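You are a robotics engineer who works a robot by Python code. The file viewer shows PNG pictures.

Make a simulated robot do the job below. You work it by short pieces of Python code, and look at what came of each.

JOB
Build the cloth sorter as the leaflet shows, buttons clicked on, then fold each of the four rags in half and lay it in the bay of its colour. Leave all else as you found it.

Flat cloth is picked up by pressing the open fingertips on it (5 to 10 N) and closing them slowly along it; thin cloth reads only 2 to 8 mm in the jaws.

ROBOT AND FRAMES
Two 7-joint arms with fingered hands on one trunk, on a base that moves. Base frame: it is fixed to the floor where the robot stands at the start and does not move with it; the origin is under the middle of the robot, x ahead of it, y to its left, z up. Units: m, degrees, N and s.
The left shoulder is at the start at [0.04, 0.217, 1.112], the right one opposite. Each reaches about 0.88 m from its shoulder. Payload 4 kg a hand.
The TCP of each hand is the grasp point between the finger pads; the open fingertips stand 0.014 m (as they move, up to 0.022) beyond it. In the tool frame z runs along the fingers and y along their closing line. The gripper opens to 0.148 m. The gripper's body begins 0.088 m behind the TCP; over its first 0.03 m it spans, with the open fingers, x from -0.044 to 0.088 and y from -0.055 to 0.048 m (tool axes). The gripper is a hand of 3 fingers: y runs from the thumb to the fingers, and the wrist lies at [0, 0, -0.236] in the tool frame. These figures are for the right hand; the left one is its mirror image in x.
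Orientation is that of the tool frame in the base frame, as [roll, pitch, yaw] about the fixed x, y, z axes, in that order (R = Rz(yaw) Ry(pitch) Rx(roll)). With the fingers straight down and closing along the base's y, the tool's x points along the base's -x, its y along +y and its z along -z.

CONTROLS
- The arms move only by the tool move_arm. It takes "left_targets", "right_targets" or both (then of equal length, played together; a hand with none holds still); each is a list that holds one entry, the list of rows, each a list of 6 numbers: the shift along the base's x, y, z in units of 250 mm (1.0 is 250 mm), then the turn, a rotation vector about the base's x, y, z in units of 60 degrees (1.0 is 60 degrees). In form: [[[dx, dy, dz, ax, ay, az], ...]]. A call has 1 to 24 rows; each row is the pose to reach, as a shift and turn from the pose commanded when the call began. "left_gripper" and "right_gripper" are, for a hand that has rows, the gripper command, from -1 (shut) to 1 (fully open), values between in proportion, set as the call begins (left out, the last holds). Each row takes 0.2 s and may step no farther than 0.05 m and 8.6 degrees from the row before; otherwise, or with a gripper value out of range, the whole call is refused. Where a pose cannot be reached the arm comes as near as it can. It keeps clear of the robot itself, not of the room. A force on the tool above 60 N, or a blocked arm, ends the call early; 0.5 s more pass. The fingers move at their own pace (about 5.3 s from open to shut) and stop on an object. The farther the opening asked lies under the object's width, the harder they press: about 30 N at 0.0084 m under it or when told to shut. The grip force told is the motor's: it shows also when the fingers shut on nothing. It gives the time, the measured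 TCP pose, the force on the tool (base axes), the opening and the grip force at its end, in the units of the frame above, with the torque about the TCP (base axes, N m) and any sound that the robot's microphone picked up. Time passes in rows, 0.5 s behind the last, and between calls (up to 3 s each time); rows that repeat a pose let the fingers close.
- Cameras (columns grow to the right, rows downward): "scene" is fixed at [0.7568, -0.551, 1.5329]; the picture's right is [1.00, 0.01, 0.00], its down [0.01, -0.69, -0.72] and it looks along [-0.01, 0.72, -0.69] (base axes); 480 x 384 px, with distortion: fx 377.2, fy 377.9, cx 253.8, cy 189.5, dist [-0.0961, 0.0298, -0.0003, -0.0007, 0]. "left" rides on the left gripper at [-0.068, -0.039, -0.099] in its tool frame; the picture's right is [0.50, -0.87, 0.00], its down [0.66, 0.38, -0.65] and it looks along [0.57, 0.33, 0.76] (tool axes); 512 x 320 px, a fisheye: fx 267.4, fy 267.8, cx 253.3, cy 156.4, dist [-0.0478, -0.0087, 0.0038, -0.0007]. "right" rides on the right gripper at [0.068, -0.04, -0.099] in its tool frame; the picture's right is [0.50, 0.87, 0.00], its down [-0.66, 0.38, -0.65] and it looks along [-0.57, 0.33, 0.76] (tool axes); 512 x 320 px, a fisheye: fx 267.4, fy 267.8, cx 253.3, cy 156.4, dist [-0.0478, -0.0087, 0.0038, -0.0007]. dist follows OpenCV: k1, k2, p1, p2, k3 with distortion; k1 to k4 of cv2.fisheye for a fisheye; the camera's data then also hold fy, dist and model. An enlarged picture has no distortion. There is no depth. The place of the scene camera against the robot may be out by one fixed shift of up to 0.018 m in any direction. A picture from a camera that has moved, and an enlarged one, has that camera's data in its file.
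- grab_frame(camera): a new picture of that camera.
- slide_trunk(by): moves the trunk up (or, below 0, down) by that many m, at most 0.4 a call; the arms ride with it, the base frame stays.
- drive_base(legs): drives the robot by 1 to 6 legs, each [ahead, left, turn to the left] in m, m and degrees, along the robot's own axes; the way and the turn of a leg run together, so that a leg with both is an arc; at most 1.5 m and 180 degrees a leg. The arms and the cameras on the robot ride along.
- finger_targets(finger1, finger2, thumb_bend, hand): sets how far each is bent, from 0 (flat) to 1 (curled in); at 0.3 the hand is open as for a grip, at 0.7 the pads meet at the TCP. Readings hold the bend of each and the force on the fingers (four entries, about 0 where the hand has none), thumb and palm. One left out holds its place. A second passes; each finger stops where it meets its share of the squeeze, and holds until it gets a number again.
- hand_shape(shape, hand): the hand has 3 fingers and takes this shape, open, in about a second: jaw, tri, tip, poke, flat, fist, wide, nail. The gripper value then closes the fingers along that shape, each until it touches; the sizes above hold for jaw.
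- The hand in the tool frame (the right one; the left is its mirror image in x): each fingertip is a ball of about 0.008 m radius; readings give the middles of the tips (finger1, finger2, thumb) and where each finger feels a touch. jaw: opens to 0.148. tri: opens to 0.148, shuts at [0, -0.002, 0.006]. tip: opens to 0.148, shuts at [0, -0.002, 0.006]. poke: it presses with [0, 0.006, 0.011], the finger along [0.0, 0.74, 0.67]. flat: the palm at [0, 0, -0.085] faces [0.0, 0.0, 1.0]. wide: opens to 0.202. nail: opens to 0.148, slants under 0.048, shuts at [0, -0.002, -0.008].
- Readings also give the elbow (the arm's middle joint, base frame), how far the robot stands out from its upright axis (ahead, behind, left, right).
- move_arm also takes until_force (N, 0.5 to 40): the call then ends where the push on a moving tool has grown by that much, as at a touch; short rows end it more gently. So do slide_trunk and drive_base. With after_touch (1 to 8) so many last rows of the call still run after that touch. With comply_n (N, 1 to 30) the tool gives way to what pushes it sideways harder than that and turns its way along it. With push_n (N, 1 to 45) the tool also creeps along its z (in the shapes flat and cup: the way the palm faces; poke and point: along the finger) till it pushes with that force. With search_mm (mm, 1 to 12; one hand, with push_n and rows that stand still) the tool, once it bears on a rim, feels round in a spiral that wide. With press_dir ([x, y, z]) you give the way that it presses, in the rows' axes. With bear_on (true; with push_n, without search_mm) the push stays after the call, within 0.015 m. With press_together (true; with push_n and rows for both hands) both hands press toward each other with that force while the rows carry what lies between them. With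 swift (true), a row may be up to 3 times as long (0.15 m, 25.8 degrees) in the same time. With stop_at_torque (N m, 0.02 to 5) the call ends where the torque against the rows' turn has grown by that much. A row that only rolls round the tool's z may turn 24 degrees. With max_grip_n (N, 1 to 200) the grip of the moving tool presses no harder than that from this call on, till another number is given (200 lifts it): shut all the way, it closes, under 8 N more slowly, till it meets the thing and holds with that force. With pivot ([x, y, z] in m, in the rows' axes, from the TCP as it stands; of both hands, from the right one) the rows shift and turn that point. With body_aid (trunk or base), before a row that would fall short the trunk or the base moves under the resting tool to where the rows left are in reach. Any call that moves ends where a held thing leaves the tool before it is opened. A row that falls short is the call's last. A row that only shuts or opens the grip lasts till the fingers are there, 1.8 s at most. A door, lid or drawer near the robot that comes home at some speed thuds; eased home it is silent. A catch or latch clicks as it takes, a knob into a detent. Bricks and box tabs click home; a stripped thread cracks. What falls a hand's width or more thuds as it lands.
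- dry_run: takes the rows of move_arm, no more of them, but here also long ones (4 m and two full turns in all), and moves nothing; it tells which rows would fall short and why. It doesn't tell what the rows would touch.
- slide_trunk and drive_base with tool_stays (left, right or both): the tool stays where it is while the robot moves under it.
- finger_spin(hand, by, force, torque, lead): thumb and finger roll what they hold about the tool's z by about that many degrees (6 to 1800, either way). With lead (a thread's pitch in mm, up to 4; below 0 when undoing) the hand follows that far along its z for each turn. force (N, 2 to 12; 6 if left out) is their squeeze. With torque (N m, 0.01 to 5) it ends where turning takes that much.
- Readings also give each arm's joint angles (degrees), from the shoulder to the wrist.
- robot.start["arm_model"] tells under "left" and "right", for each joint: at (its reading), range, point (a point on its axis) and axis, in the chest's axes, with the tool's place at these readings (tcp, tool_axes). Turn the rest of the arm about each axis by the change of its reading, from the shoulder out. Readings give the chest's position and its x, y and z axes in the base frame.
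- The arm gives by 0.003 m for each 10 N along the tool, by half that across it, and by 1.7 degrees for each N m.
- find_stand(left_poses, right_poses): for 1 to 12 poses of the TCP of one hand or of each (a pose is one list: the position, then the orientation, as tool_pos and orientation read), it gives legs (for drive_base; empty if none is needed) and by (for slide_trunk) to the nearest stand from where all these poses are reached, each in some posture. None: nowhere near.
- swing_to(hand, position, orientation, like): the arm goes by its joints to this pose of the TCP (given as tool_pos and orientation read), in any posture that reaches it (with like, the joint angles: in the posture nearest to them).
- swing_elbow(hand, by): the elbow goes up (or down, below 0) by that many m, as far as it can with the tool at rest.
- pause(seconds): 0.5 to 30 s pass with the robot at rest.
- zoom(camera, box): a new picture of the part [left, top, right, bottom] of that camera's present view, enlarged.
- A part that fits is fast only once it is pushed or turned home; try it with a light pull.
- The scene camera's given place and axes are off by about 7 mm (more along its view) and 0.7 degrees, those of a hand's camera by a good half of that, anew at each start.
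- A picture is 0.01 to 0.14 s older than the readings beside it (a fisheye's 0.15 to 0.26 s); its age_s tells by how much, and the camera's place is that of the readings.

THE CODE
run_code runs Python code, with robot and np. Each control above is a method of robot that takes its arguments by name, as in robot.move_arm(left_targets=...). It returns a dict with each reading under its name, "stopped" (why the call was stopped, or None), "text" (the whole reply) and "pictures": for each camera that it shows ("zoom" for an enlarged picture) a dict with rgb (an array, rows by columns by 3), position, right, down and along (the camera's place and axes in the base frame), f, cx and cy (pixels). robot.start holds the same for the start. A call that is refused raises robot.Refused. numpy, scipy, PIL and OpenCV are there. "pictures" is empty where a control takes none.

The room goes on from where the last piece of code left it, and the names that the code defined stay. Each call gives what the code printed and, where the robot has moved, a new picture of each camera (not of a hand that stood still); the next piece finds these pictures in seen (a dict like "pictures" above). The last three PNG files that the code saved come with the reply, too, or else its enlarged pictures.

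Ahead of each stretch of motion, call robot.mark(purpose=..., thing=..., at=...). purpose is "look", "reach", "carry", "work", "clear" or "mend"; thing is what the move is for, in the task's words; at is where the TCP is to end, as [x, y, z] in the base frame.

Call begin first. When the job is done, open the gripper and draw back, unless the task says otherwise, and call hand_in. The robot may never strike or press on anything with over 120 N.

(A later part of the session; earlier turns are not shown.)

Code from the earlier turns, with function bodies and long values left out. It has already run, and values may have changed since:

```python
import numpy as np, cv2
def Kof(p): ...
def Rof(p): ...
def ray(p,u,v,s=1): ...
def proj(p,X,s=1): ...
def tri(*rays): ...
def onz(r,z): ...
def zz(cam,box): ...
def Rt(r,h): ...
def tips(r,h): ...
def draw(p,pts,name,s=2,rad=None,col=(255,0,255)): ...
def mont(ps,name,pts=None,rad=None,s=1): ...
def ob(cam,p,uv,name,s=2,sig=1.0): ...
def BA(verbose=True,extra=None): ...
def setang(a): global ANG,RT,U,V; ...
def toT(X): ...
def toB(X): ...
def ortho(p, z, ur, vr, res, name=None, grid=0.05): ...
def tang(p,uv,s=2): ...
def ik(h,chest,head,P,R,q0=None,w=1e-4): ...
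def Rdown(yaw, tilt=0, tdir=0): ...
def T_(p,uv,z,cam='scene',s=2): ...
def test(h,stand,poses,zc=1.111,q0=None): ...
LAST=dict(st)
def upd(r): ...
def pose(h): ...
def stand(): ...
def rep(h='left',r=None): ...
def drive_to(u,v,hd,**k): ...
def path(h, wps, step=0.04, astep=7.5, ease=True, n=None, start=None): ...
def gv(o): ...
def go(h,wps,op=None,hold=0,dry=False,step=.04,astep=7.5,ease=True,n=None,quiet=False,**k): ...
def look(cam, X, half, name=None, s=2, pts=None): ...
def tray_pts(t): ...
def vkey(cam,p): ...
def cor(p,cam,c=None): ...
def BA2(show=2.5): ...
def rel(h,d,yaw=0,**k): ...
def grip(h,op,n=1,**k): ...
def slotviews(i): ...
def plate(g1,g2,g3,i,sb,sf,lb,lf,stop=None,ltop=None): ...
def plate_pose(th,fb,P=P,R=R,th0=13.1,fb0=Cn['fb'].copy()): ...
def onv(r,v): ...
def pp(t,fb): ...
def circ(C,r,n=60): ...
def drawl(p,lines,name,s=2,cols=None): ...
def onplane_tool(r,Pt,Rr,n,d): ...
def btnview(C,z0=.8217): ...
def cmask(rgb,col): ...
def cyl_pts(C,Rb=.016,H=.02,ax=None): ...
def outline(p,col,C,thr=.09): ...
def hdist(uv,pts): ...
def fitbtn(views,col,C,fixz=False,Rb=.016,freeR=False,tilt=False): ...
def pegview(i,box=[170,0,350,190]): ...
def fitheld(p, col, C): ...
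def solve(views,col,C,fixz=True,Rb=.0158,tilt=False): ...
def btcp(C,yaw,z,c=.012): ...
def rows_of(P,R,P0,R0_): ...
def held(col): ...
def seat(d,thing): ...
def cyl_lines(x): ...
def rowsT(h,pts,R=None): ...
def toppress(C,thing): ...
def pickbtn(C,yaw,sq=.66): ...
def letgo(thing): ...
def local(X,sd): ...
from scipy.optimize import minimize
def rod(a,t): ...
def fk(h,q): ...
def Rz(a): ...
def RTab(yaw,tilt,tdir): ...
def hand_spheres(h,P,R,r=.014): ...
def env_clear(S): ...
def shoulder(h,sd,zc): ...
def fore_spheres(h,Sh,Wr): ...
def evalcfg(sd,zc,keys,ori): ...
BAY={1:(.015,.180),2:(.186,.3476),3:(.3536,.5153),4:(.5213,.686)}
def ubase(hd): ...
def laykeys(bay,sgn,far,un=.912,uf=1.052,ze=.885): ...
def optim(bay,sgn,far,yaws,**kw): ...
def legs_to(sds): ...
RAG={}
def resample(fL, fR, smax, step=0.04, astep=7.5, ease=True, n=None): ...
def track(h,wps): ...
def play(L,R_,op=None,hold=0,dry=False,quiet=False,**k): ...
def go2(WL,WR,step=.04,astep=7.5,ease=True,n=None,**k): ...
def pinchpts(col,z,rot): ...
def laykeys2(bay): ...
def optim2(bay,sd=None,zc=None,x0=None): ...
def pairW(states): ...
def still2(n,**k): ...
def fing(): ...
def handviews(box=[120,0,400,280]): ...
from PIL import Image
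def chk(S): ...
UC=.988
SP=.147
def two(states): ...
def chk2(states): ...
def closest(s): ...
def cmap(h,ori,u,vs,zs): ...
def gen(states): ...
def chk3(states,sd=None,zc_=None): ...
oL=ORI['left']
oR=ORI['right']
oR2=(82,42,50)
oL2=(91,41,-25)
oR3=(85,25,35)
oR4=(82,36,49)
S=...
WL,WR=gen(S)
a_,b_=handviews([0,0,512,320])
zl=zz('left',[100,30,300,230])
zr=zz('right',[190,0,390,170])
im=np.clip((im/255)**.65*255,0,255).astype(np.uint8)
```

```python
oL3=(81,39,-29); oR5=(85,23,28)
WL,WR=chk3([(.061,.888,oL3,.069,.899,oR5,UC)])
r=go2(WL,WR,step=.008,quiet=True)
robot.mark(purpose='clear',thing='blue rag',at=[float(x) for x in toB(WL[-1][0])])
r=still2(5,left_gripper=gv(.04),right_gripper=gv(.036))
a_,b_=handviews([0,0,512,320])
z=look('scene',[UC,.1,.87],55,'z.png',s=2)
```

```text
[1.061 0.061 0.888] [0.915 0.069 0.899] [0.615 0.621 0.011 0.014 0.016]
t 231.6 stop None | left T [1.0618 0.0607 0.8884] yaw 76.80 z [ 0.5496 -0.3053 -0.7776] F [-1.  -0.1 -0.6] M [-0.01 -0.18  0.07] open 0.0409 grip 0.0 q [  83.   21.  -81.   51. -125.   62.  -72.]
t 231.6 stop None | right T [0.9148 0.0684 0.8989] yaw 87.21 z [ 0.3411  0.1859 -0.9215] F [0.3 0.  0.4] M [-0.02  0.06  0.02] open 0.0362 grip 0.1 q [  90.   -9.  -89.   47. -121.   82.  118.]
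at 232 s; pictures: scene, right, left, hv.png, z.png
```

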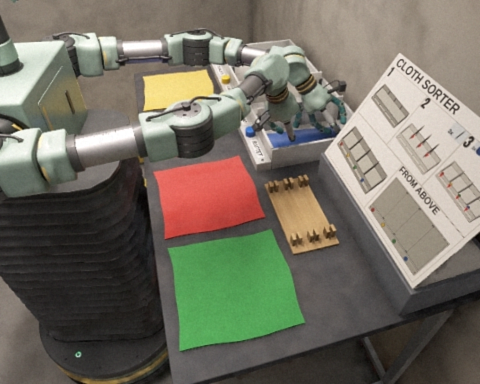

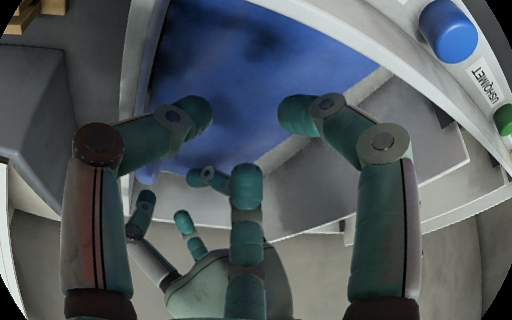

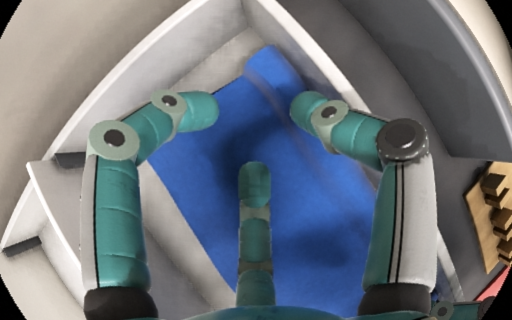

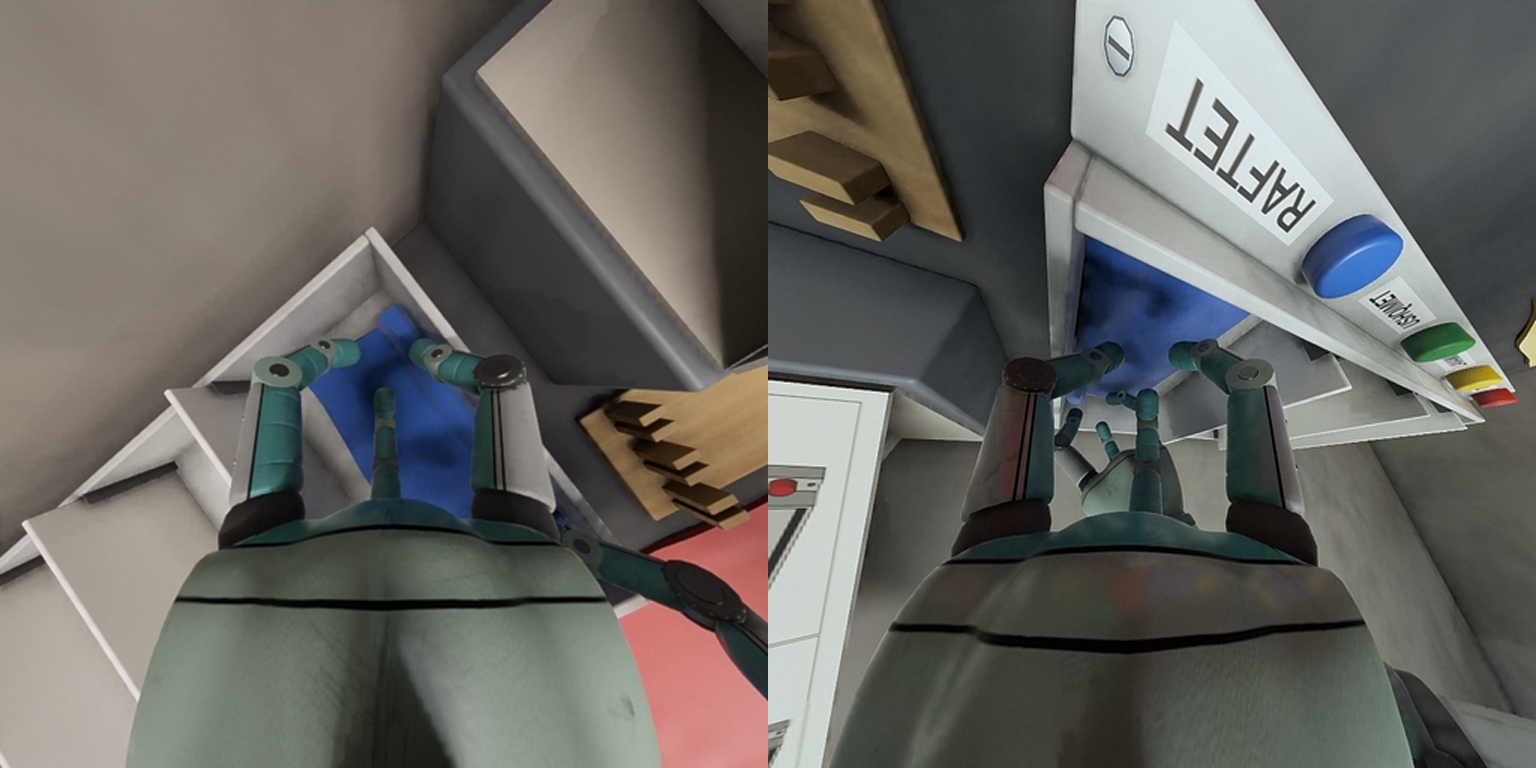

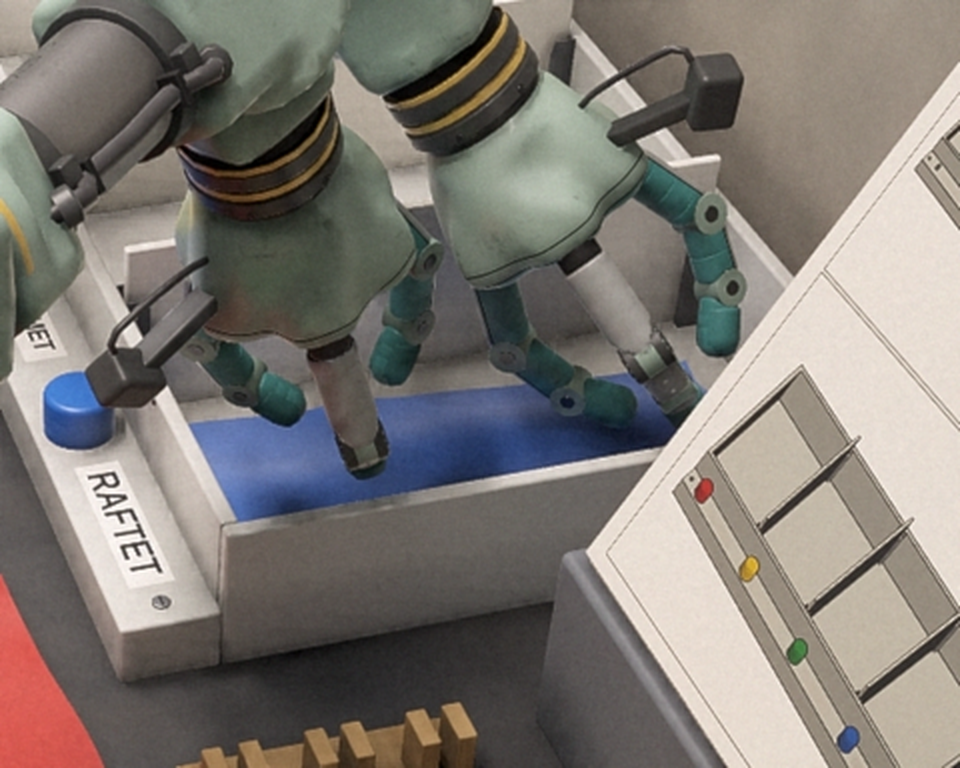

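```python
im=ortho(cor(a_,'left'),.831,(.84,1.16),(-.01,.21),.0004,'o.png')
def keys3(bay,x):
    a,b=BAY[bay]; top=.89 if bay==4 else .913; b=b+.003
    oL0=(90+x[0],x[1],x[2]); oR0=(90+x[3],x[4],x[5]); oL1=(90+x[6],x[7],x[8]); oR1=(90+x[9],x[10],x[11])
    mix=lambda p,q,t:tuple(np.array(p)*(1-t)+np.array(q)*t)
    K=[]
    for v,zL,zR,t in ((b+.045,top+.11,top+.11,0),(b+.043,top+.075,top+.075,0),(b+.005,top+.06,top+.06,.1),(b-.04,top+.028,top+.025,.45),(a+.09,.905,.907,.75),(a+.06,.893,.902,1)):
        K.append((v,zL,mix(oL0,oL1,t),v+(.004 if t==1 else 0),zR,mix(oR0,oR1,t),UC))
    return K
def ev3(K,sd,zc_):
    out=[]
    for vL,zL,oL_,vR,zR,oR_,uc in K:
        out.append(evalcfg(sd,zc_,[([uc+SP/2,vL,zL],[uc-SP/2,vR,zR])],{'left':oL_,'right':oR_})[0])
    return np.array(out)
def optim3(bay,sd=None,zc_=None,vmax=.445):
    def un(x): return ([ubase(x[13]),x[12],x[13]] if sd is None else sd),(x[14] if zc_ is None else zc_)
    def cost(x):
        s_,z_=un(x); o=ev3(keys3(bay,x),s_,z_); pen=lambda v:np.sum(np.maximum(v,0)**2)
        return 1e5*(pen(o[:,:2]-.628)+pen(.022-o[:,2])+3*pen(.012-o[:,3:])+10*pen(x[12]-vmax))+(x[1]**2+x[4]**2+2*x[7]**2+x[10]**2)/2000+((z_-1.111)*8)**2+(x[0]**2+x[3]**2+(x[6]+8)**2+x[9]**2)/400+np.sum((x[:6]-x[6:12])**2)/4000
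    x0=np.array([0,40,-28,-5,40,40,-8,39,-28,-5,25,25,min(BAY[bay][0]+.08,.44),-10,1.12]); sc=np.array([10,8,10,10,8,10]*2+[.05,8,.04])
    r=minimize(lambda y:cost(x0+y*sc),np.zeros(15),method='BFGS',options=dict(maxiter=60,eps=1e-3))
    x=x0+r.x*sc; s_,z_=un(x); K=keys3(bay,x)
    print('bay',bay,'cost %.1f'%r.fun,'stand',np.round(s_,3),'zc %.3f'%z_,np.round(x[:12])); print(ev3(K,s_,z_).round(3)); return s_,z_,x
import time; t0=time.time()
O4=optim3(4); print(time.time()-t0)
```

```text
bay 4 cost 3.6 stand [ 0.269  0.445 -0.795] zc 1.116 [ -1.  36. -14.   0.  46.  30.  -9.  36. -29.   3.  27.  16.]
[[0.628 0.628 0.029 0.099 0.096]
 [0.625 0.625 0.03  0.067 0.061]
 [0.62  0.606 0.029 0.039 0.042]
 [0.62  0.601 0.027 0.017 0.022]
 [0.624 0.599 0.025 0.032 0.021]
 [0.628 0.602 0.022 0.02  0.012]]
7.293030500411987
at 232 s; pictures: o.png
```

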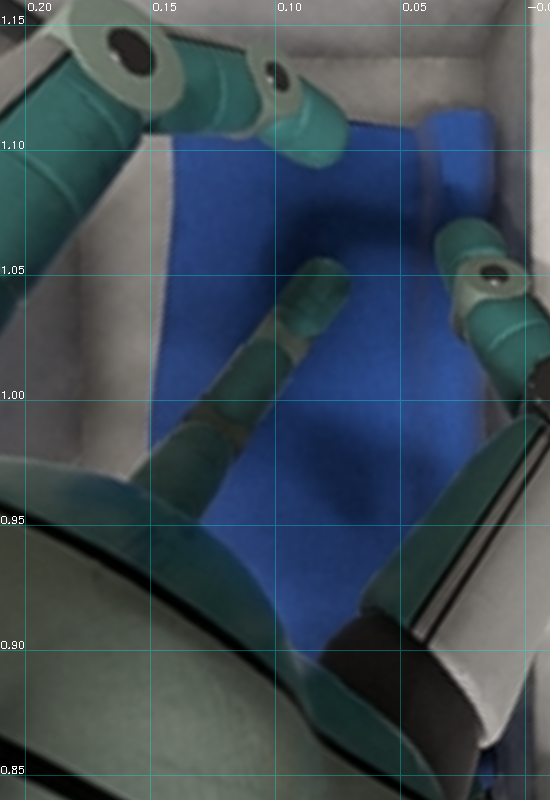

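```python
RAG['R']=(np.array([.647,-.041]),RAG['R'][1])
def pinchpts(col,z,rot,off=.0145):
    c=RAG[col][0]; a=np.radians(rot); eu=np.array([np.cos(a),np.sin(a)]); ev=np.array([-np.sin(a),np.cos(a)])
    c=c-eu*off    # ridge forms 8.5 mm toward the thumb; the thumb-side half (lower layer) gets 6 mm more
    return np.r_[c+ev*SP/2,z],np.r_[c-ev*SP/2,z]
SP=.149
WL,WR=chk3([(.075,.93,oL3,.08,.94,oR5,.983),(.10,1.01,oL,.085,1.01,oR,.965)])
robot.mark(purpose='clear',thing='blue rag',at=[float(x) for x in toB(WL[-1][0])])
r=go2(WL,WR,step=.04)
a_,b_=handviews([0,0,512,320])
im=np.hstack([ortho(cor(a_,'left'),.831,(.84,1.16),(-.01,.21),.0004),ortho(cor(b_,'right'),.831,(.84,1.16),(-.01,.21),.0004)]); Image.fromarray(im).save('o.png')
z=look('scene',[UC,.1,.85],55,'z.png',s=2)
```

```text
[1.057 0.075 0.93 ] [0.909 0.08  0.94 ] [0.607 0.621 0.014 0.05  0.053]
[1.039 0.1   1.01 ] [0.891 0.085 1.01 ] [0.59  0.599 0.035 0.098 0.108]
t 233.3 stop None | left T [1.039  0.1002 1.0098] yaw 85.61 z [ 0.5501 -0.3057 -0.7771] F [-0.8 -0.4 -0.8] M [ 0.02 -0.19  0.09] open 0.0407 grip 0.0 q [  93.   29.  -79.   62. -126.   77.  -64.]
t 233.3 stop None | right T [0.8904 0.0855 1.0098] yaw 86.31 z [ 0.3419  0.3785 -0.8602] F [ 0.3  0.  -0.2] M [0.   0.01 0.02] open 0.0362 grip 0.2 q [  96.   -2.  -80.   59. -116.   84.  124.]
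at 233 s; pictures: scene, right, left, hv.png, o.png, z.png
```

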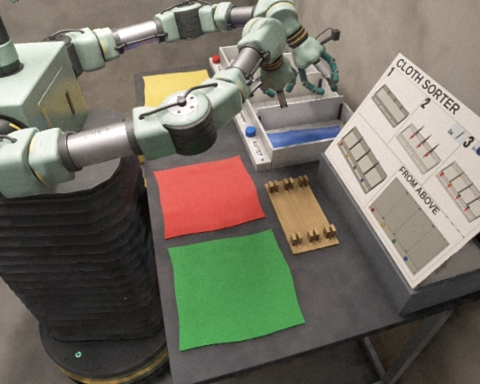

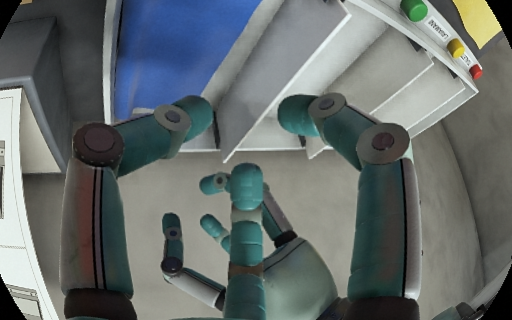

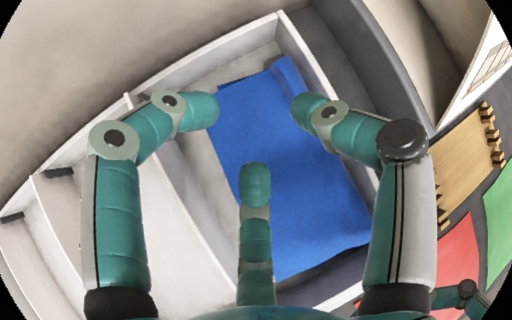

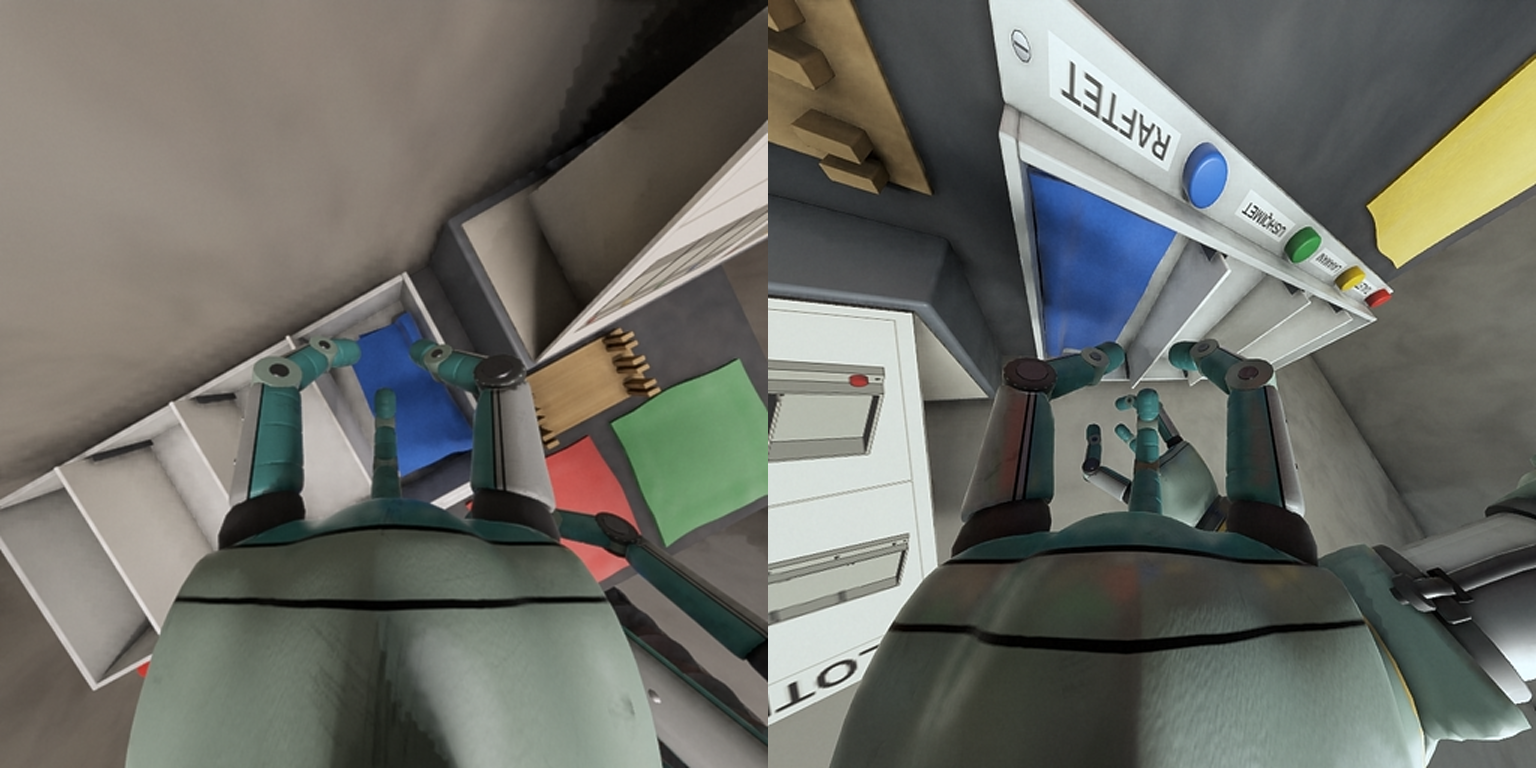

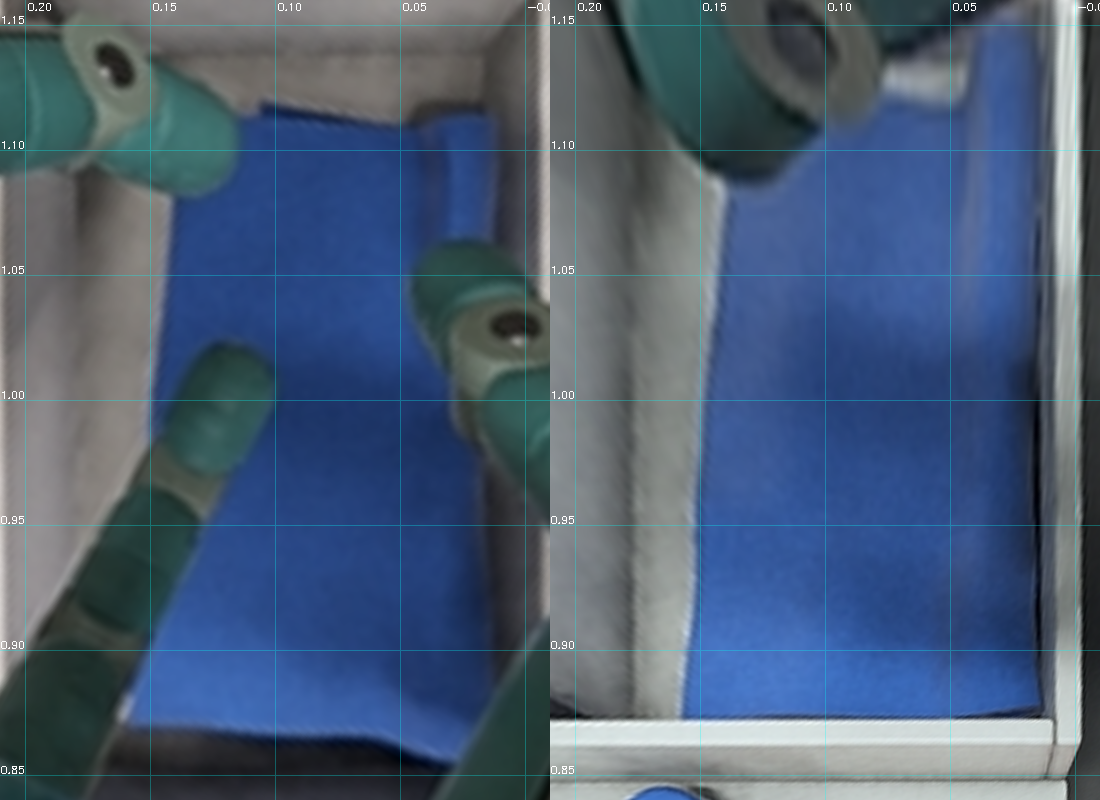

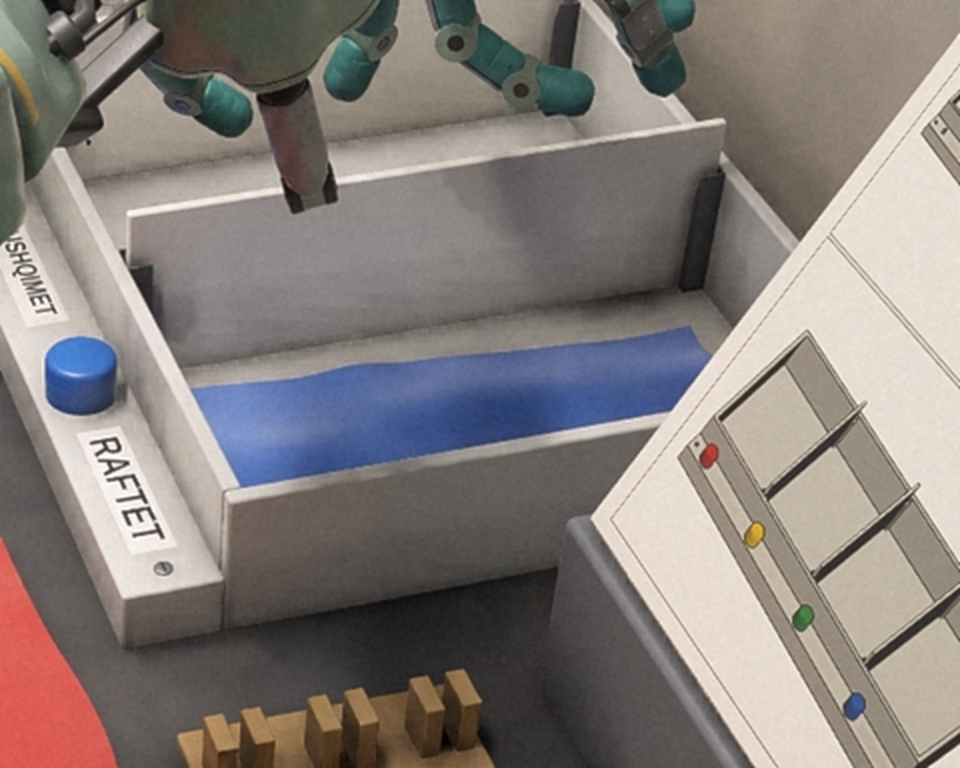

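```python
zl=zz('left',[170,40,430,300]); zr=zz('right',[80,0,280,150])
def enh(im):
    g=im.astype(float); g=cv2.GaussianBlur(g,(0,0),1.5); m=cmask(im,'B')>.12
    out=im.copy().astype(float)
    for c in range(3):
        lo,hi=np.percentile(g[...,c][m],[1,99]); out[...,c]=np.clip((g[...,c]-lo)/(hi-lo)*255,0,255)
    return out.astype(np.uint8)
o1=ortho(cor(zl,'left'),.832,(.84,1.14),(0,.19),.0004,grid=0); o2=ortho(cor(zr,'right'),.832,(.84,1.14),(0,.19),.0004,grid=0); o3=ortho(cor(z,'scene'),.832,(.84,1.14),(0,.19),.0004,grid=0)
Image.fromarray(np.hstack([enh(o1),enh(o2),enh(o3)])).save('o.png')
draw(cor(zl,'left'),[],'a.png',s=2); draw(cor(zr,'right'),[],'b.png',s=2)
```

```text
at 233 s; pictures: o.png, a.png, b.png
```

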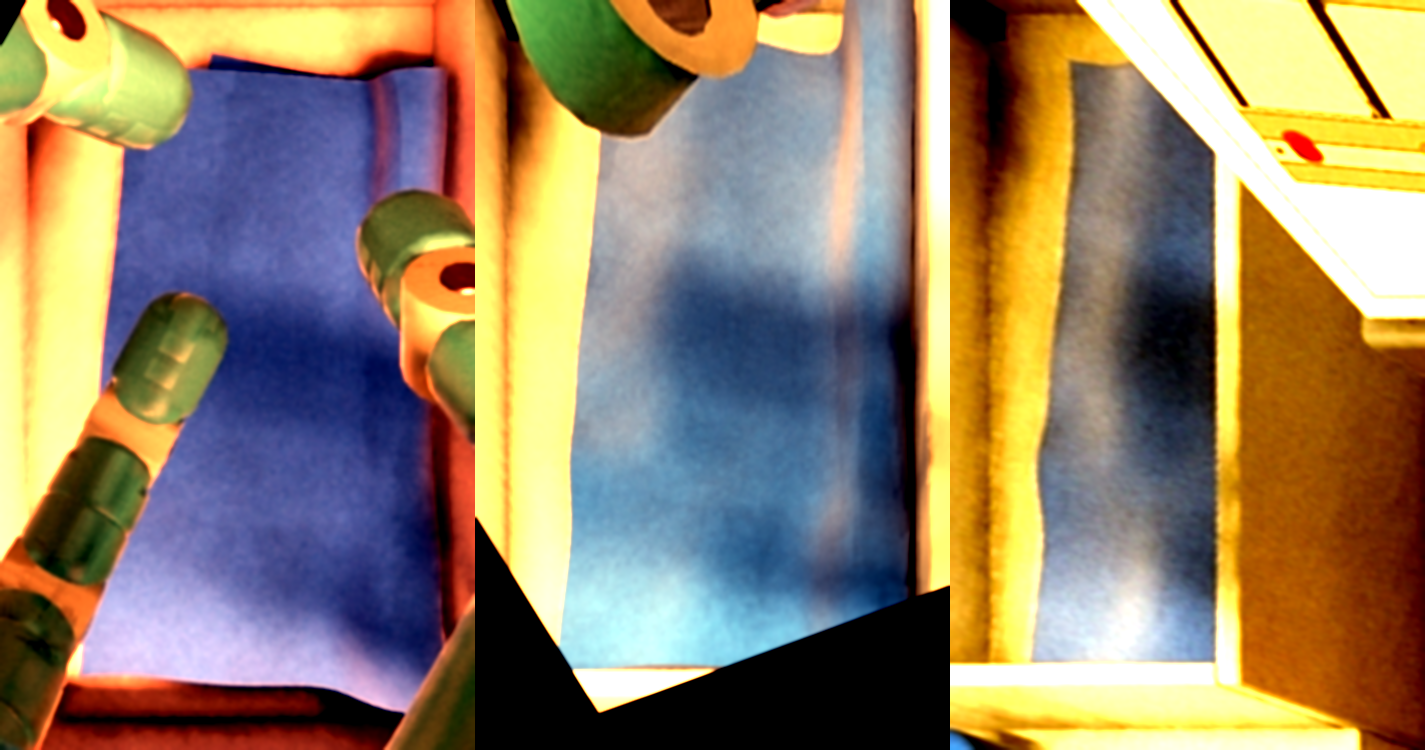

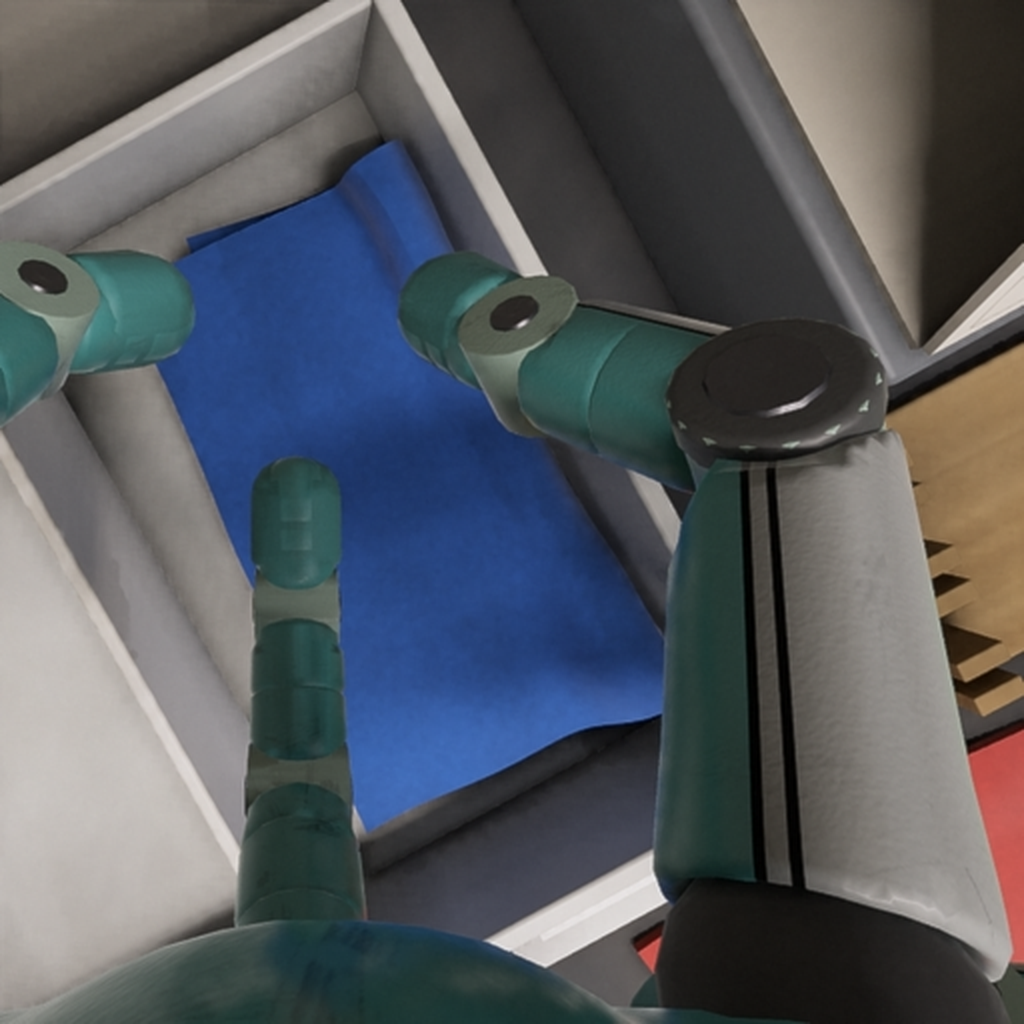

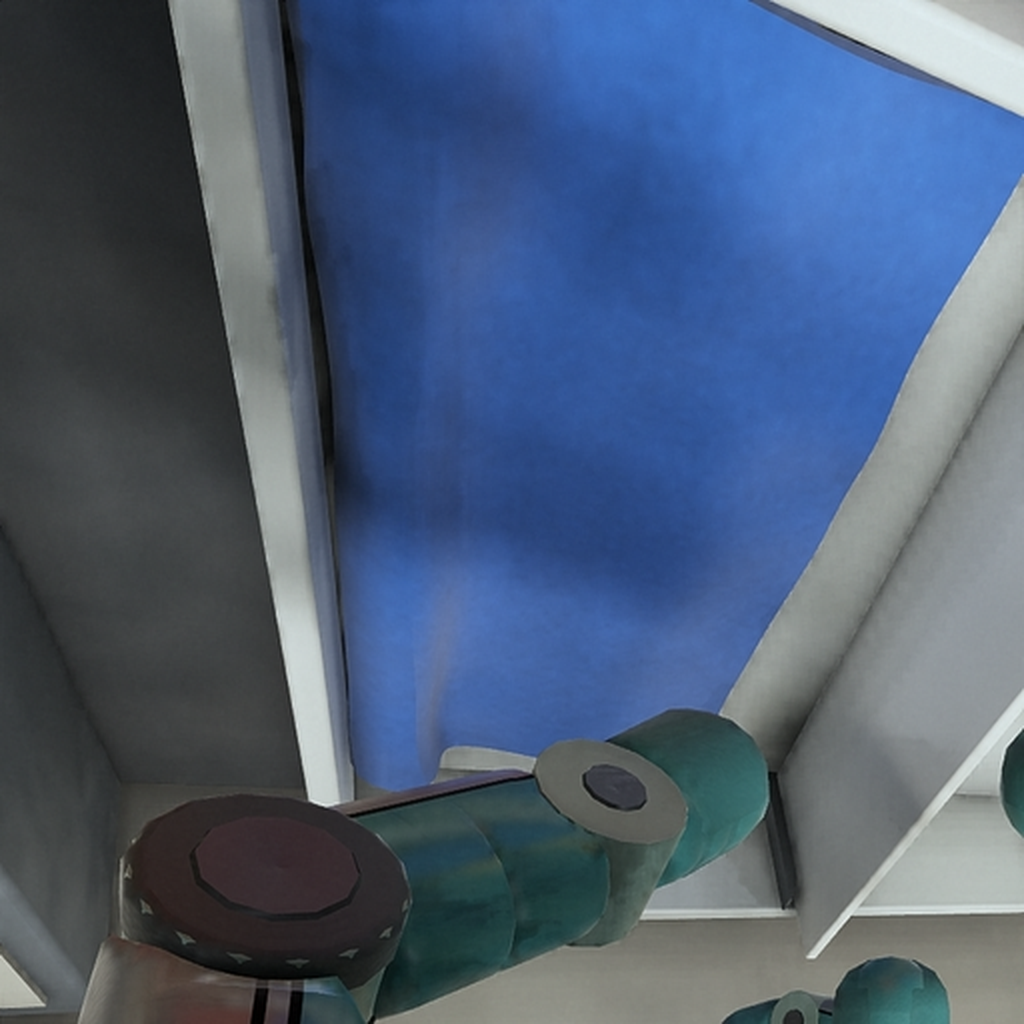

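```python
print(toT(b_['position']))
WL=[(np.array([1.04,.125,1.06]),Rdown(91,40,-29))]; WR=[(np.array([.90,.11,1.065]),Rdown(82,30,42))]
print(evalcfg(stand(),LAST['chest position'][2],[(WL[0][0],WR[0][0])],{'left':(91,40,-29),'right':(82,30,42)}))
robot.mark(purpose='look',thing='blue rag: near edge',at=[float(x) for x in toB(WR[-1][0])])
r=go2(WL,WR,step=.03,hold=1)
p=robot.grab_frame(camera='right')['pictures']['right']; print(toT(p['position']),proj(cor(p,'right'),toB(np.array([[.867,.02,.83],[.867,.09,.83],[.867,.16,.83]]))))
zr=zz('right',[130,0,330,110]); draw(cor(zr,'right'),[],'b.png',s=2)
```

```text
[0.79   0.0252 1.0594]
[[0.5942 0.6233 0.0246 0.1316 0.1481]]
t 234.6 stop None | left T [1.0396 0.1254 1.0598] yaw 84.75 z [ 0.5619 -0.3163 -0.7644] F [-1.2 -0.6 -0.8] M [ 0.03 -0.23  0.13] open 0.0407 grip 0.0 q [  98.   31.  -78.   61. -123.   80.  -69.]
t 234.6 stop None | right T [0.9004 0.1104 1.0654] yaw 85.82 z [ 0.3715  0.3369 -0.8652] F [-0.2  0.1  0. ] M [-0.   -0.05 -0.02] open 0.0362 grip 0.0 q [ 104.  -10.  -80.   46. -114.   89.  119.]
[0.7974 0.0544 1.1147] [[138.0096 -87.5083]
 [204.3784 -80.6949]
 [266.5507 -64.5138]]
at 235 s; pictures: scene, right, left, b.png
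```

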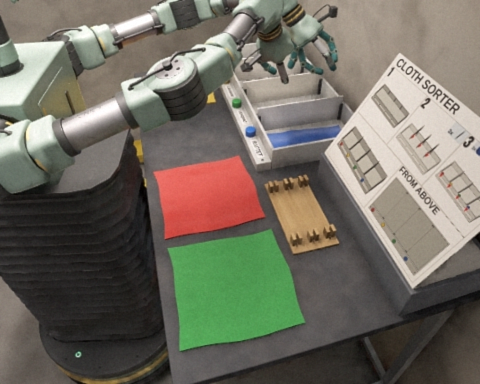

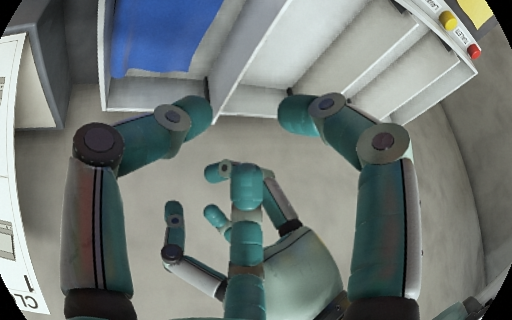

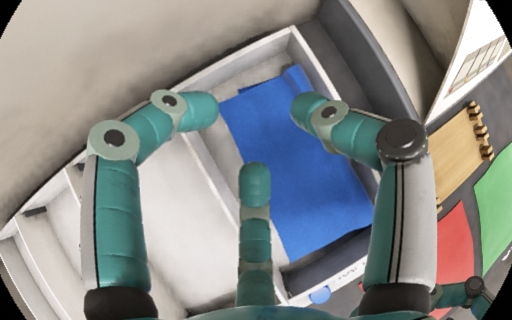

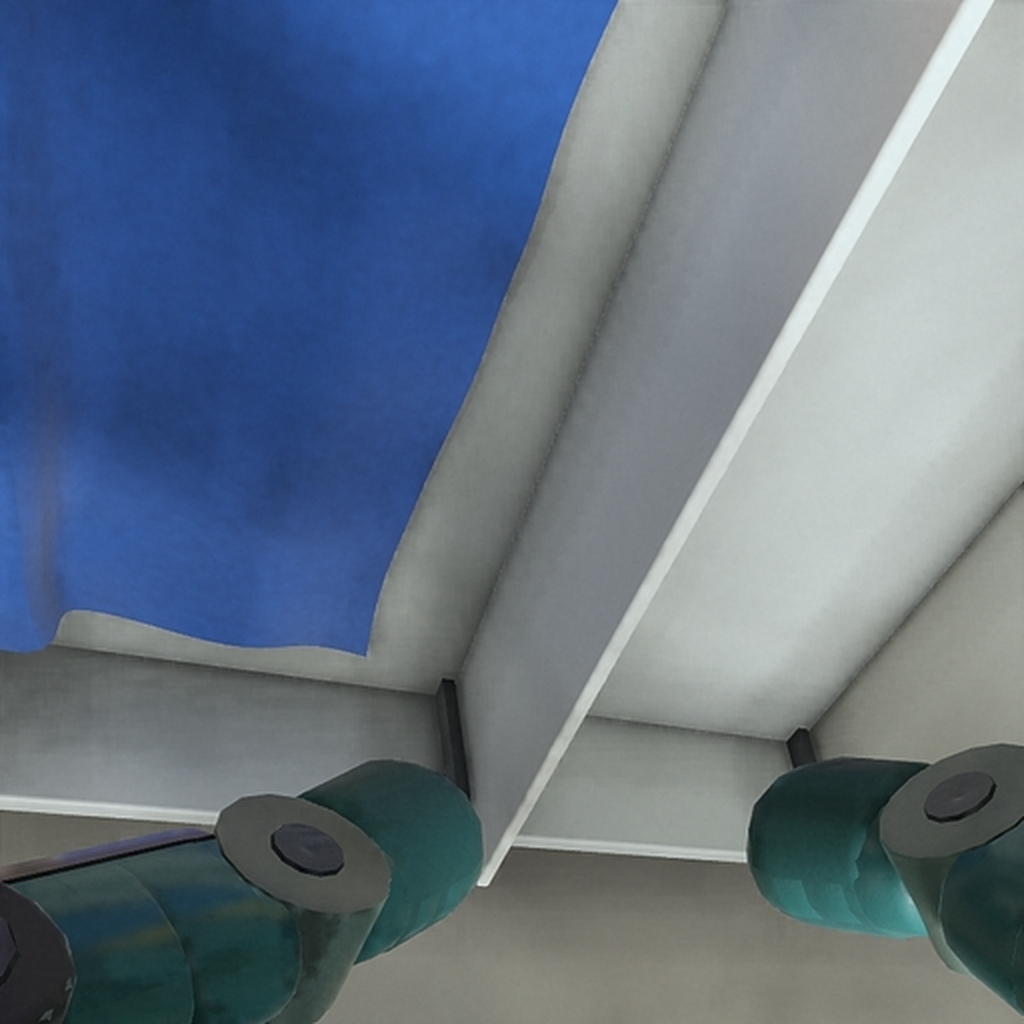

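```python
for box in ([0,0,512,320],[0,0,420,20]):
    try:
        zr=zz('right',box); print(zr['rgb'].shape,zr['f'],proj(cor(zr,'right'),toB(np.array([[.867,.02,.83],[.867,.09,.83],[.867,.16,.83]]))))
    except Exception as e: print(e)
o2=ortho(cor(zr,'right'),.832,(.82,1.14),(0,.19),.0003,'o.png')
draw(cor(zr,'right'),[],'b.png',s=2)
zl=zz('left',[190,50,410,270]); ortho(cor(zl,'left'),.832,(.82,1.14),(0,.19),.0003,'a.png')
```

```text
(512, 512, 3) 119.4 [[161.4581  56.5085]
 [222.0485  92.4702]
 [264.1117 117.4356]]
(512, 512, 3) 167.9 [[227.2367  79.6568]
 [312.4387 130.226 ]
 [371.5878 165.3323]]
at 235 s; pictures: o.png, b.png, a.png
```

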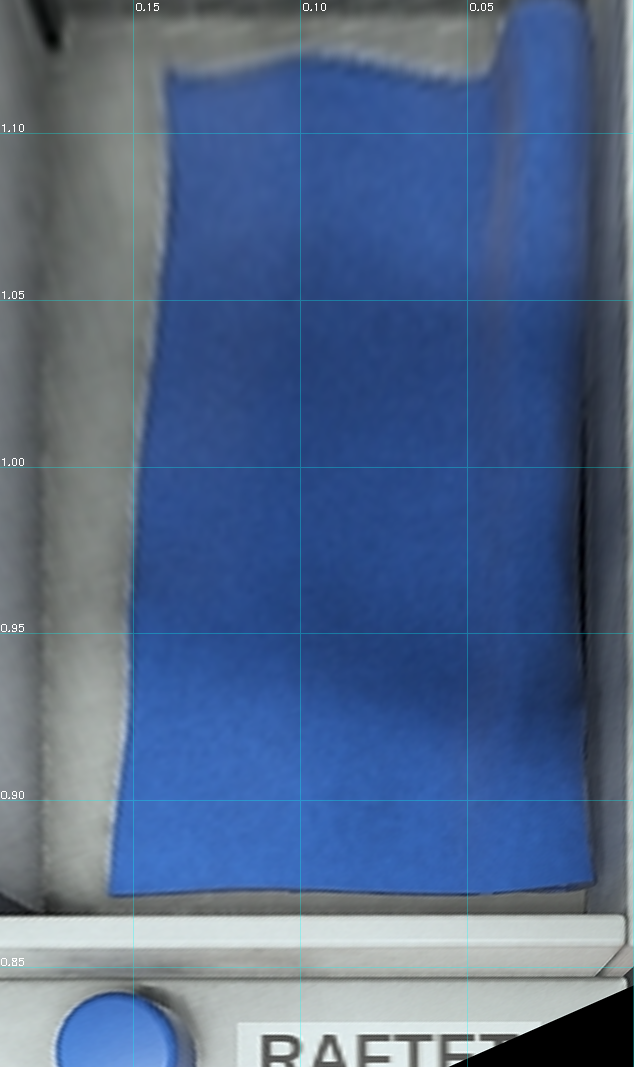

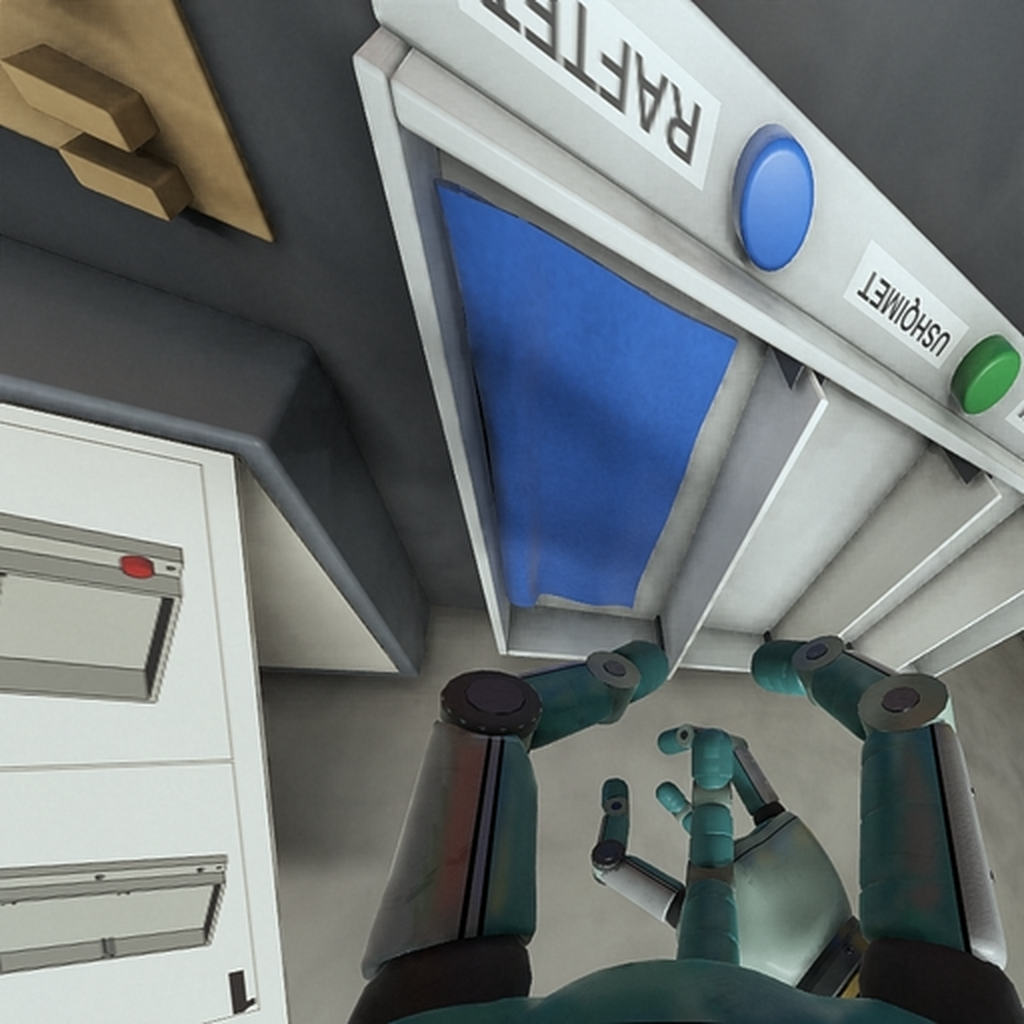

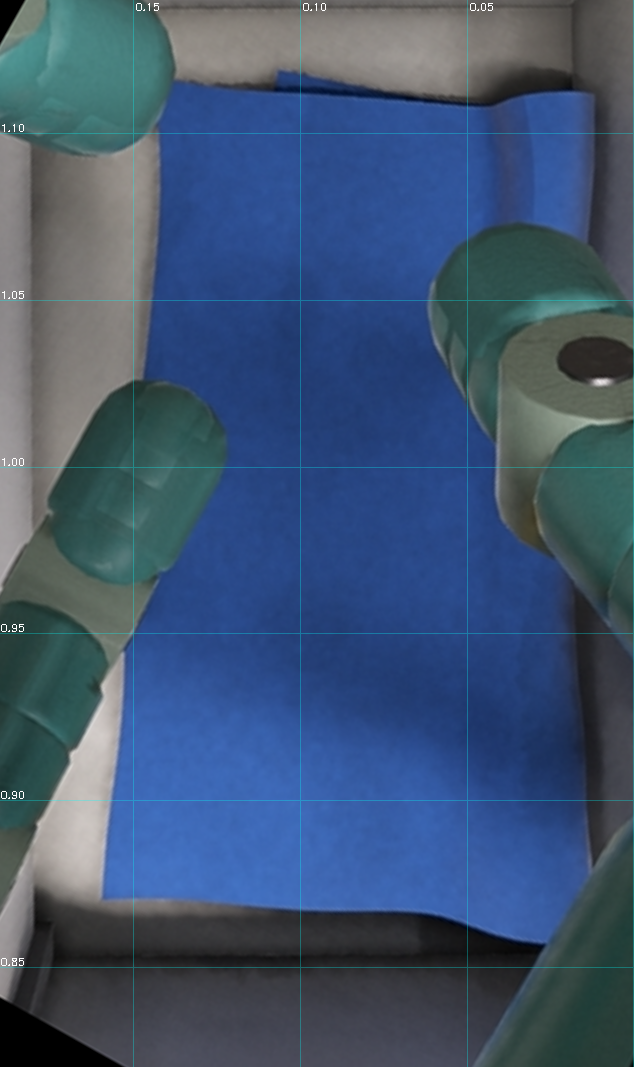

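```python
zr=zz('right',[110,0,330,10]); print(zr['f'],proj(cor(zr,'right'),toB(np.array([[.872,.02,.83],[.872,.09,.83],[.872,.16,.83]]))))
o2=ortho(cor(zr,'right'),.830,(.86,.89),(0,.17),.00012,grid=0); o2=cv2.resize(o2,None,fx=1,fy=3,interpolation=cv2.INTER_CUBIC)
for v in np.arange(0,.17,.01): cv2.putText(o2,'%.2f'%v,(int((.17-v)/.00012)-14,20),0,.4,(255,255,0),1)
Image.fromarray(o2).save('o.png')
```

```text
477.0 [[ -26.2874 -173.2849]
 [ 209.3973  -38.1074]
 [ 374.4491   56.5585]]
at 235 s; pictures: o.png
```

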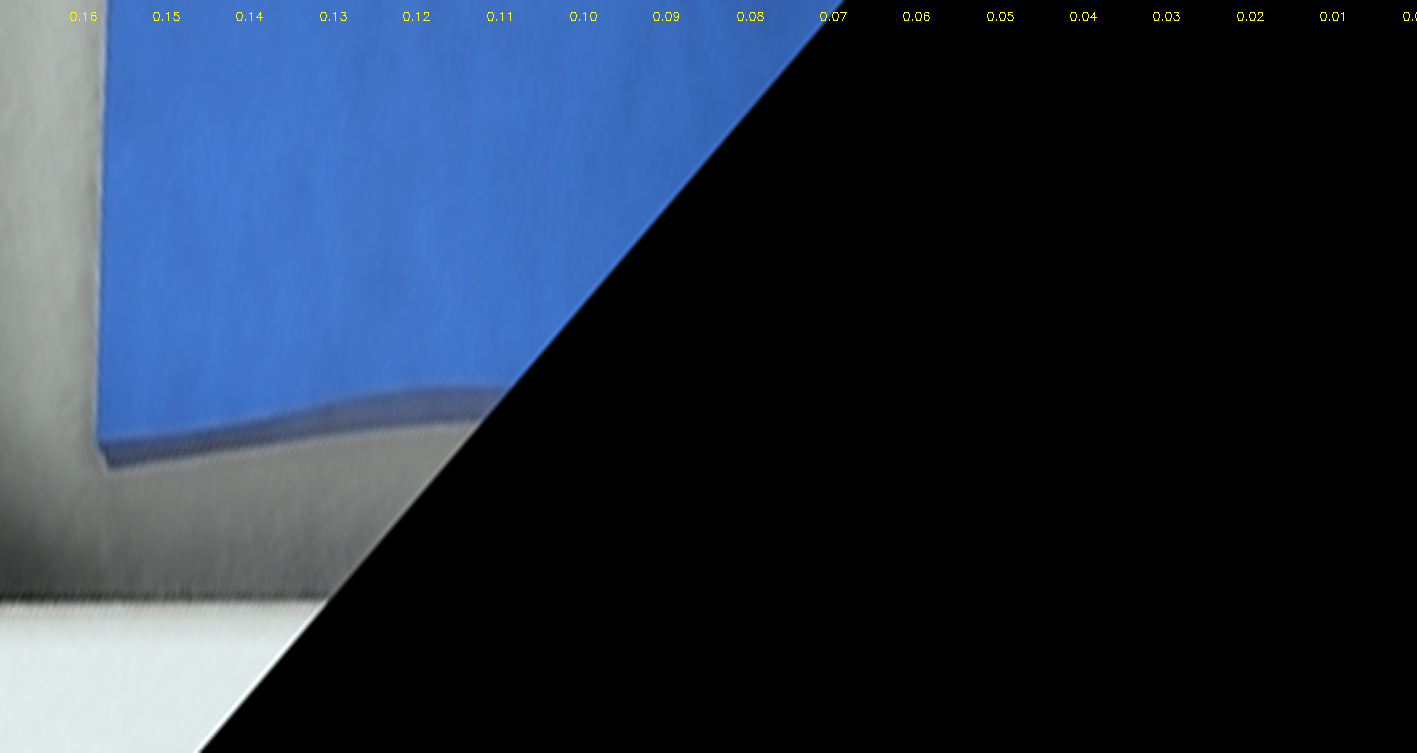

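```python
zr=zz('right',[50,0,350,6]); print(zr['f'],proj(cor(zr,'right'),toB(np.array([[.872,.02,.83],[.872,.09,.83],[.872,.16,.83]]))))
o2=ortho(cor(zr,'right'),.830,(.86,.89),(0,.17),.00012,grid=0); o2=cv2.resize(o2,None,fx=1,fy=3,interpolation=cv2.INTER_CUBIC)
for v in np.arange(0,.17,.01): cv2.putText(o2,'%.2f'%v,(int((.17-v)/.00012)-14,20),0,.4,(255,255,0),1)
Image.fromarray(o2).save('o.png')
```

```text
297.0 [[146.6248  20.9811]
 [293.3719 105.1482]
 [396.14   164.0911]]
at 235 s; pictures: o.png
```

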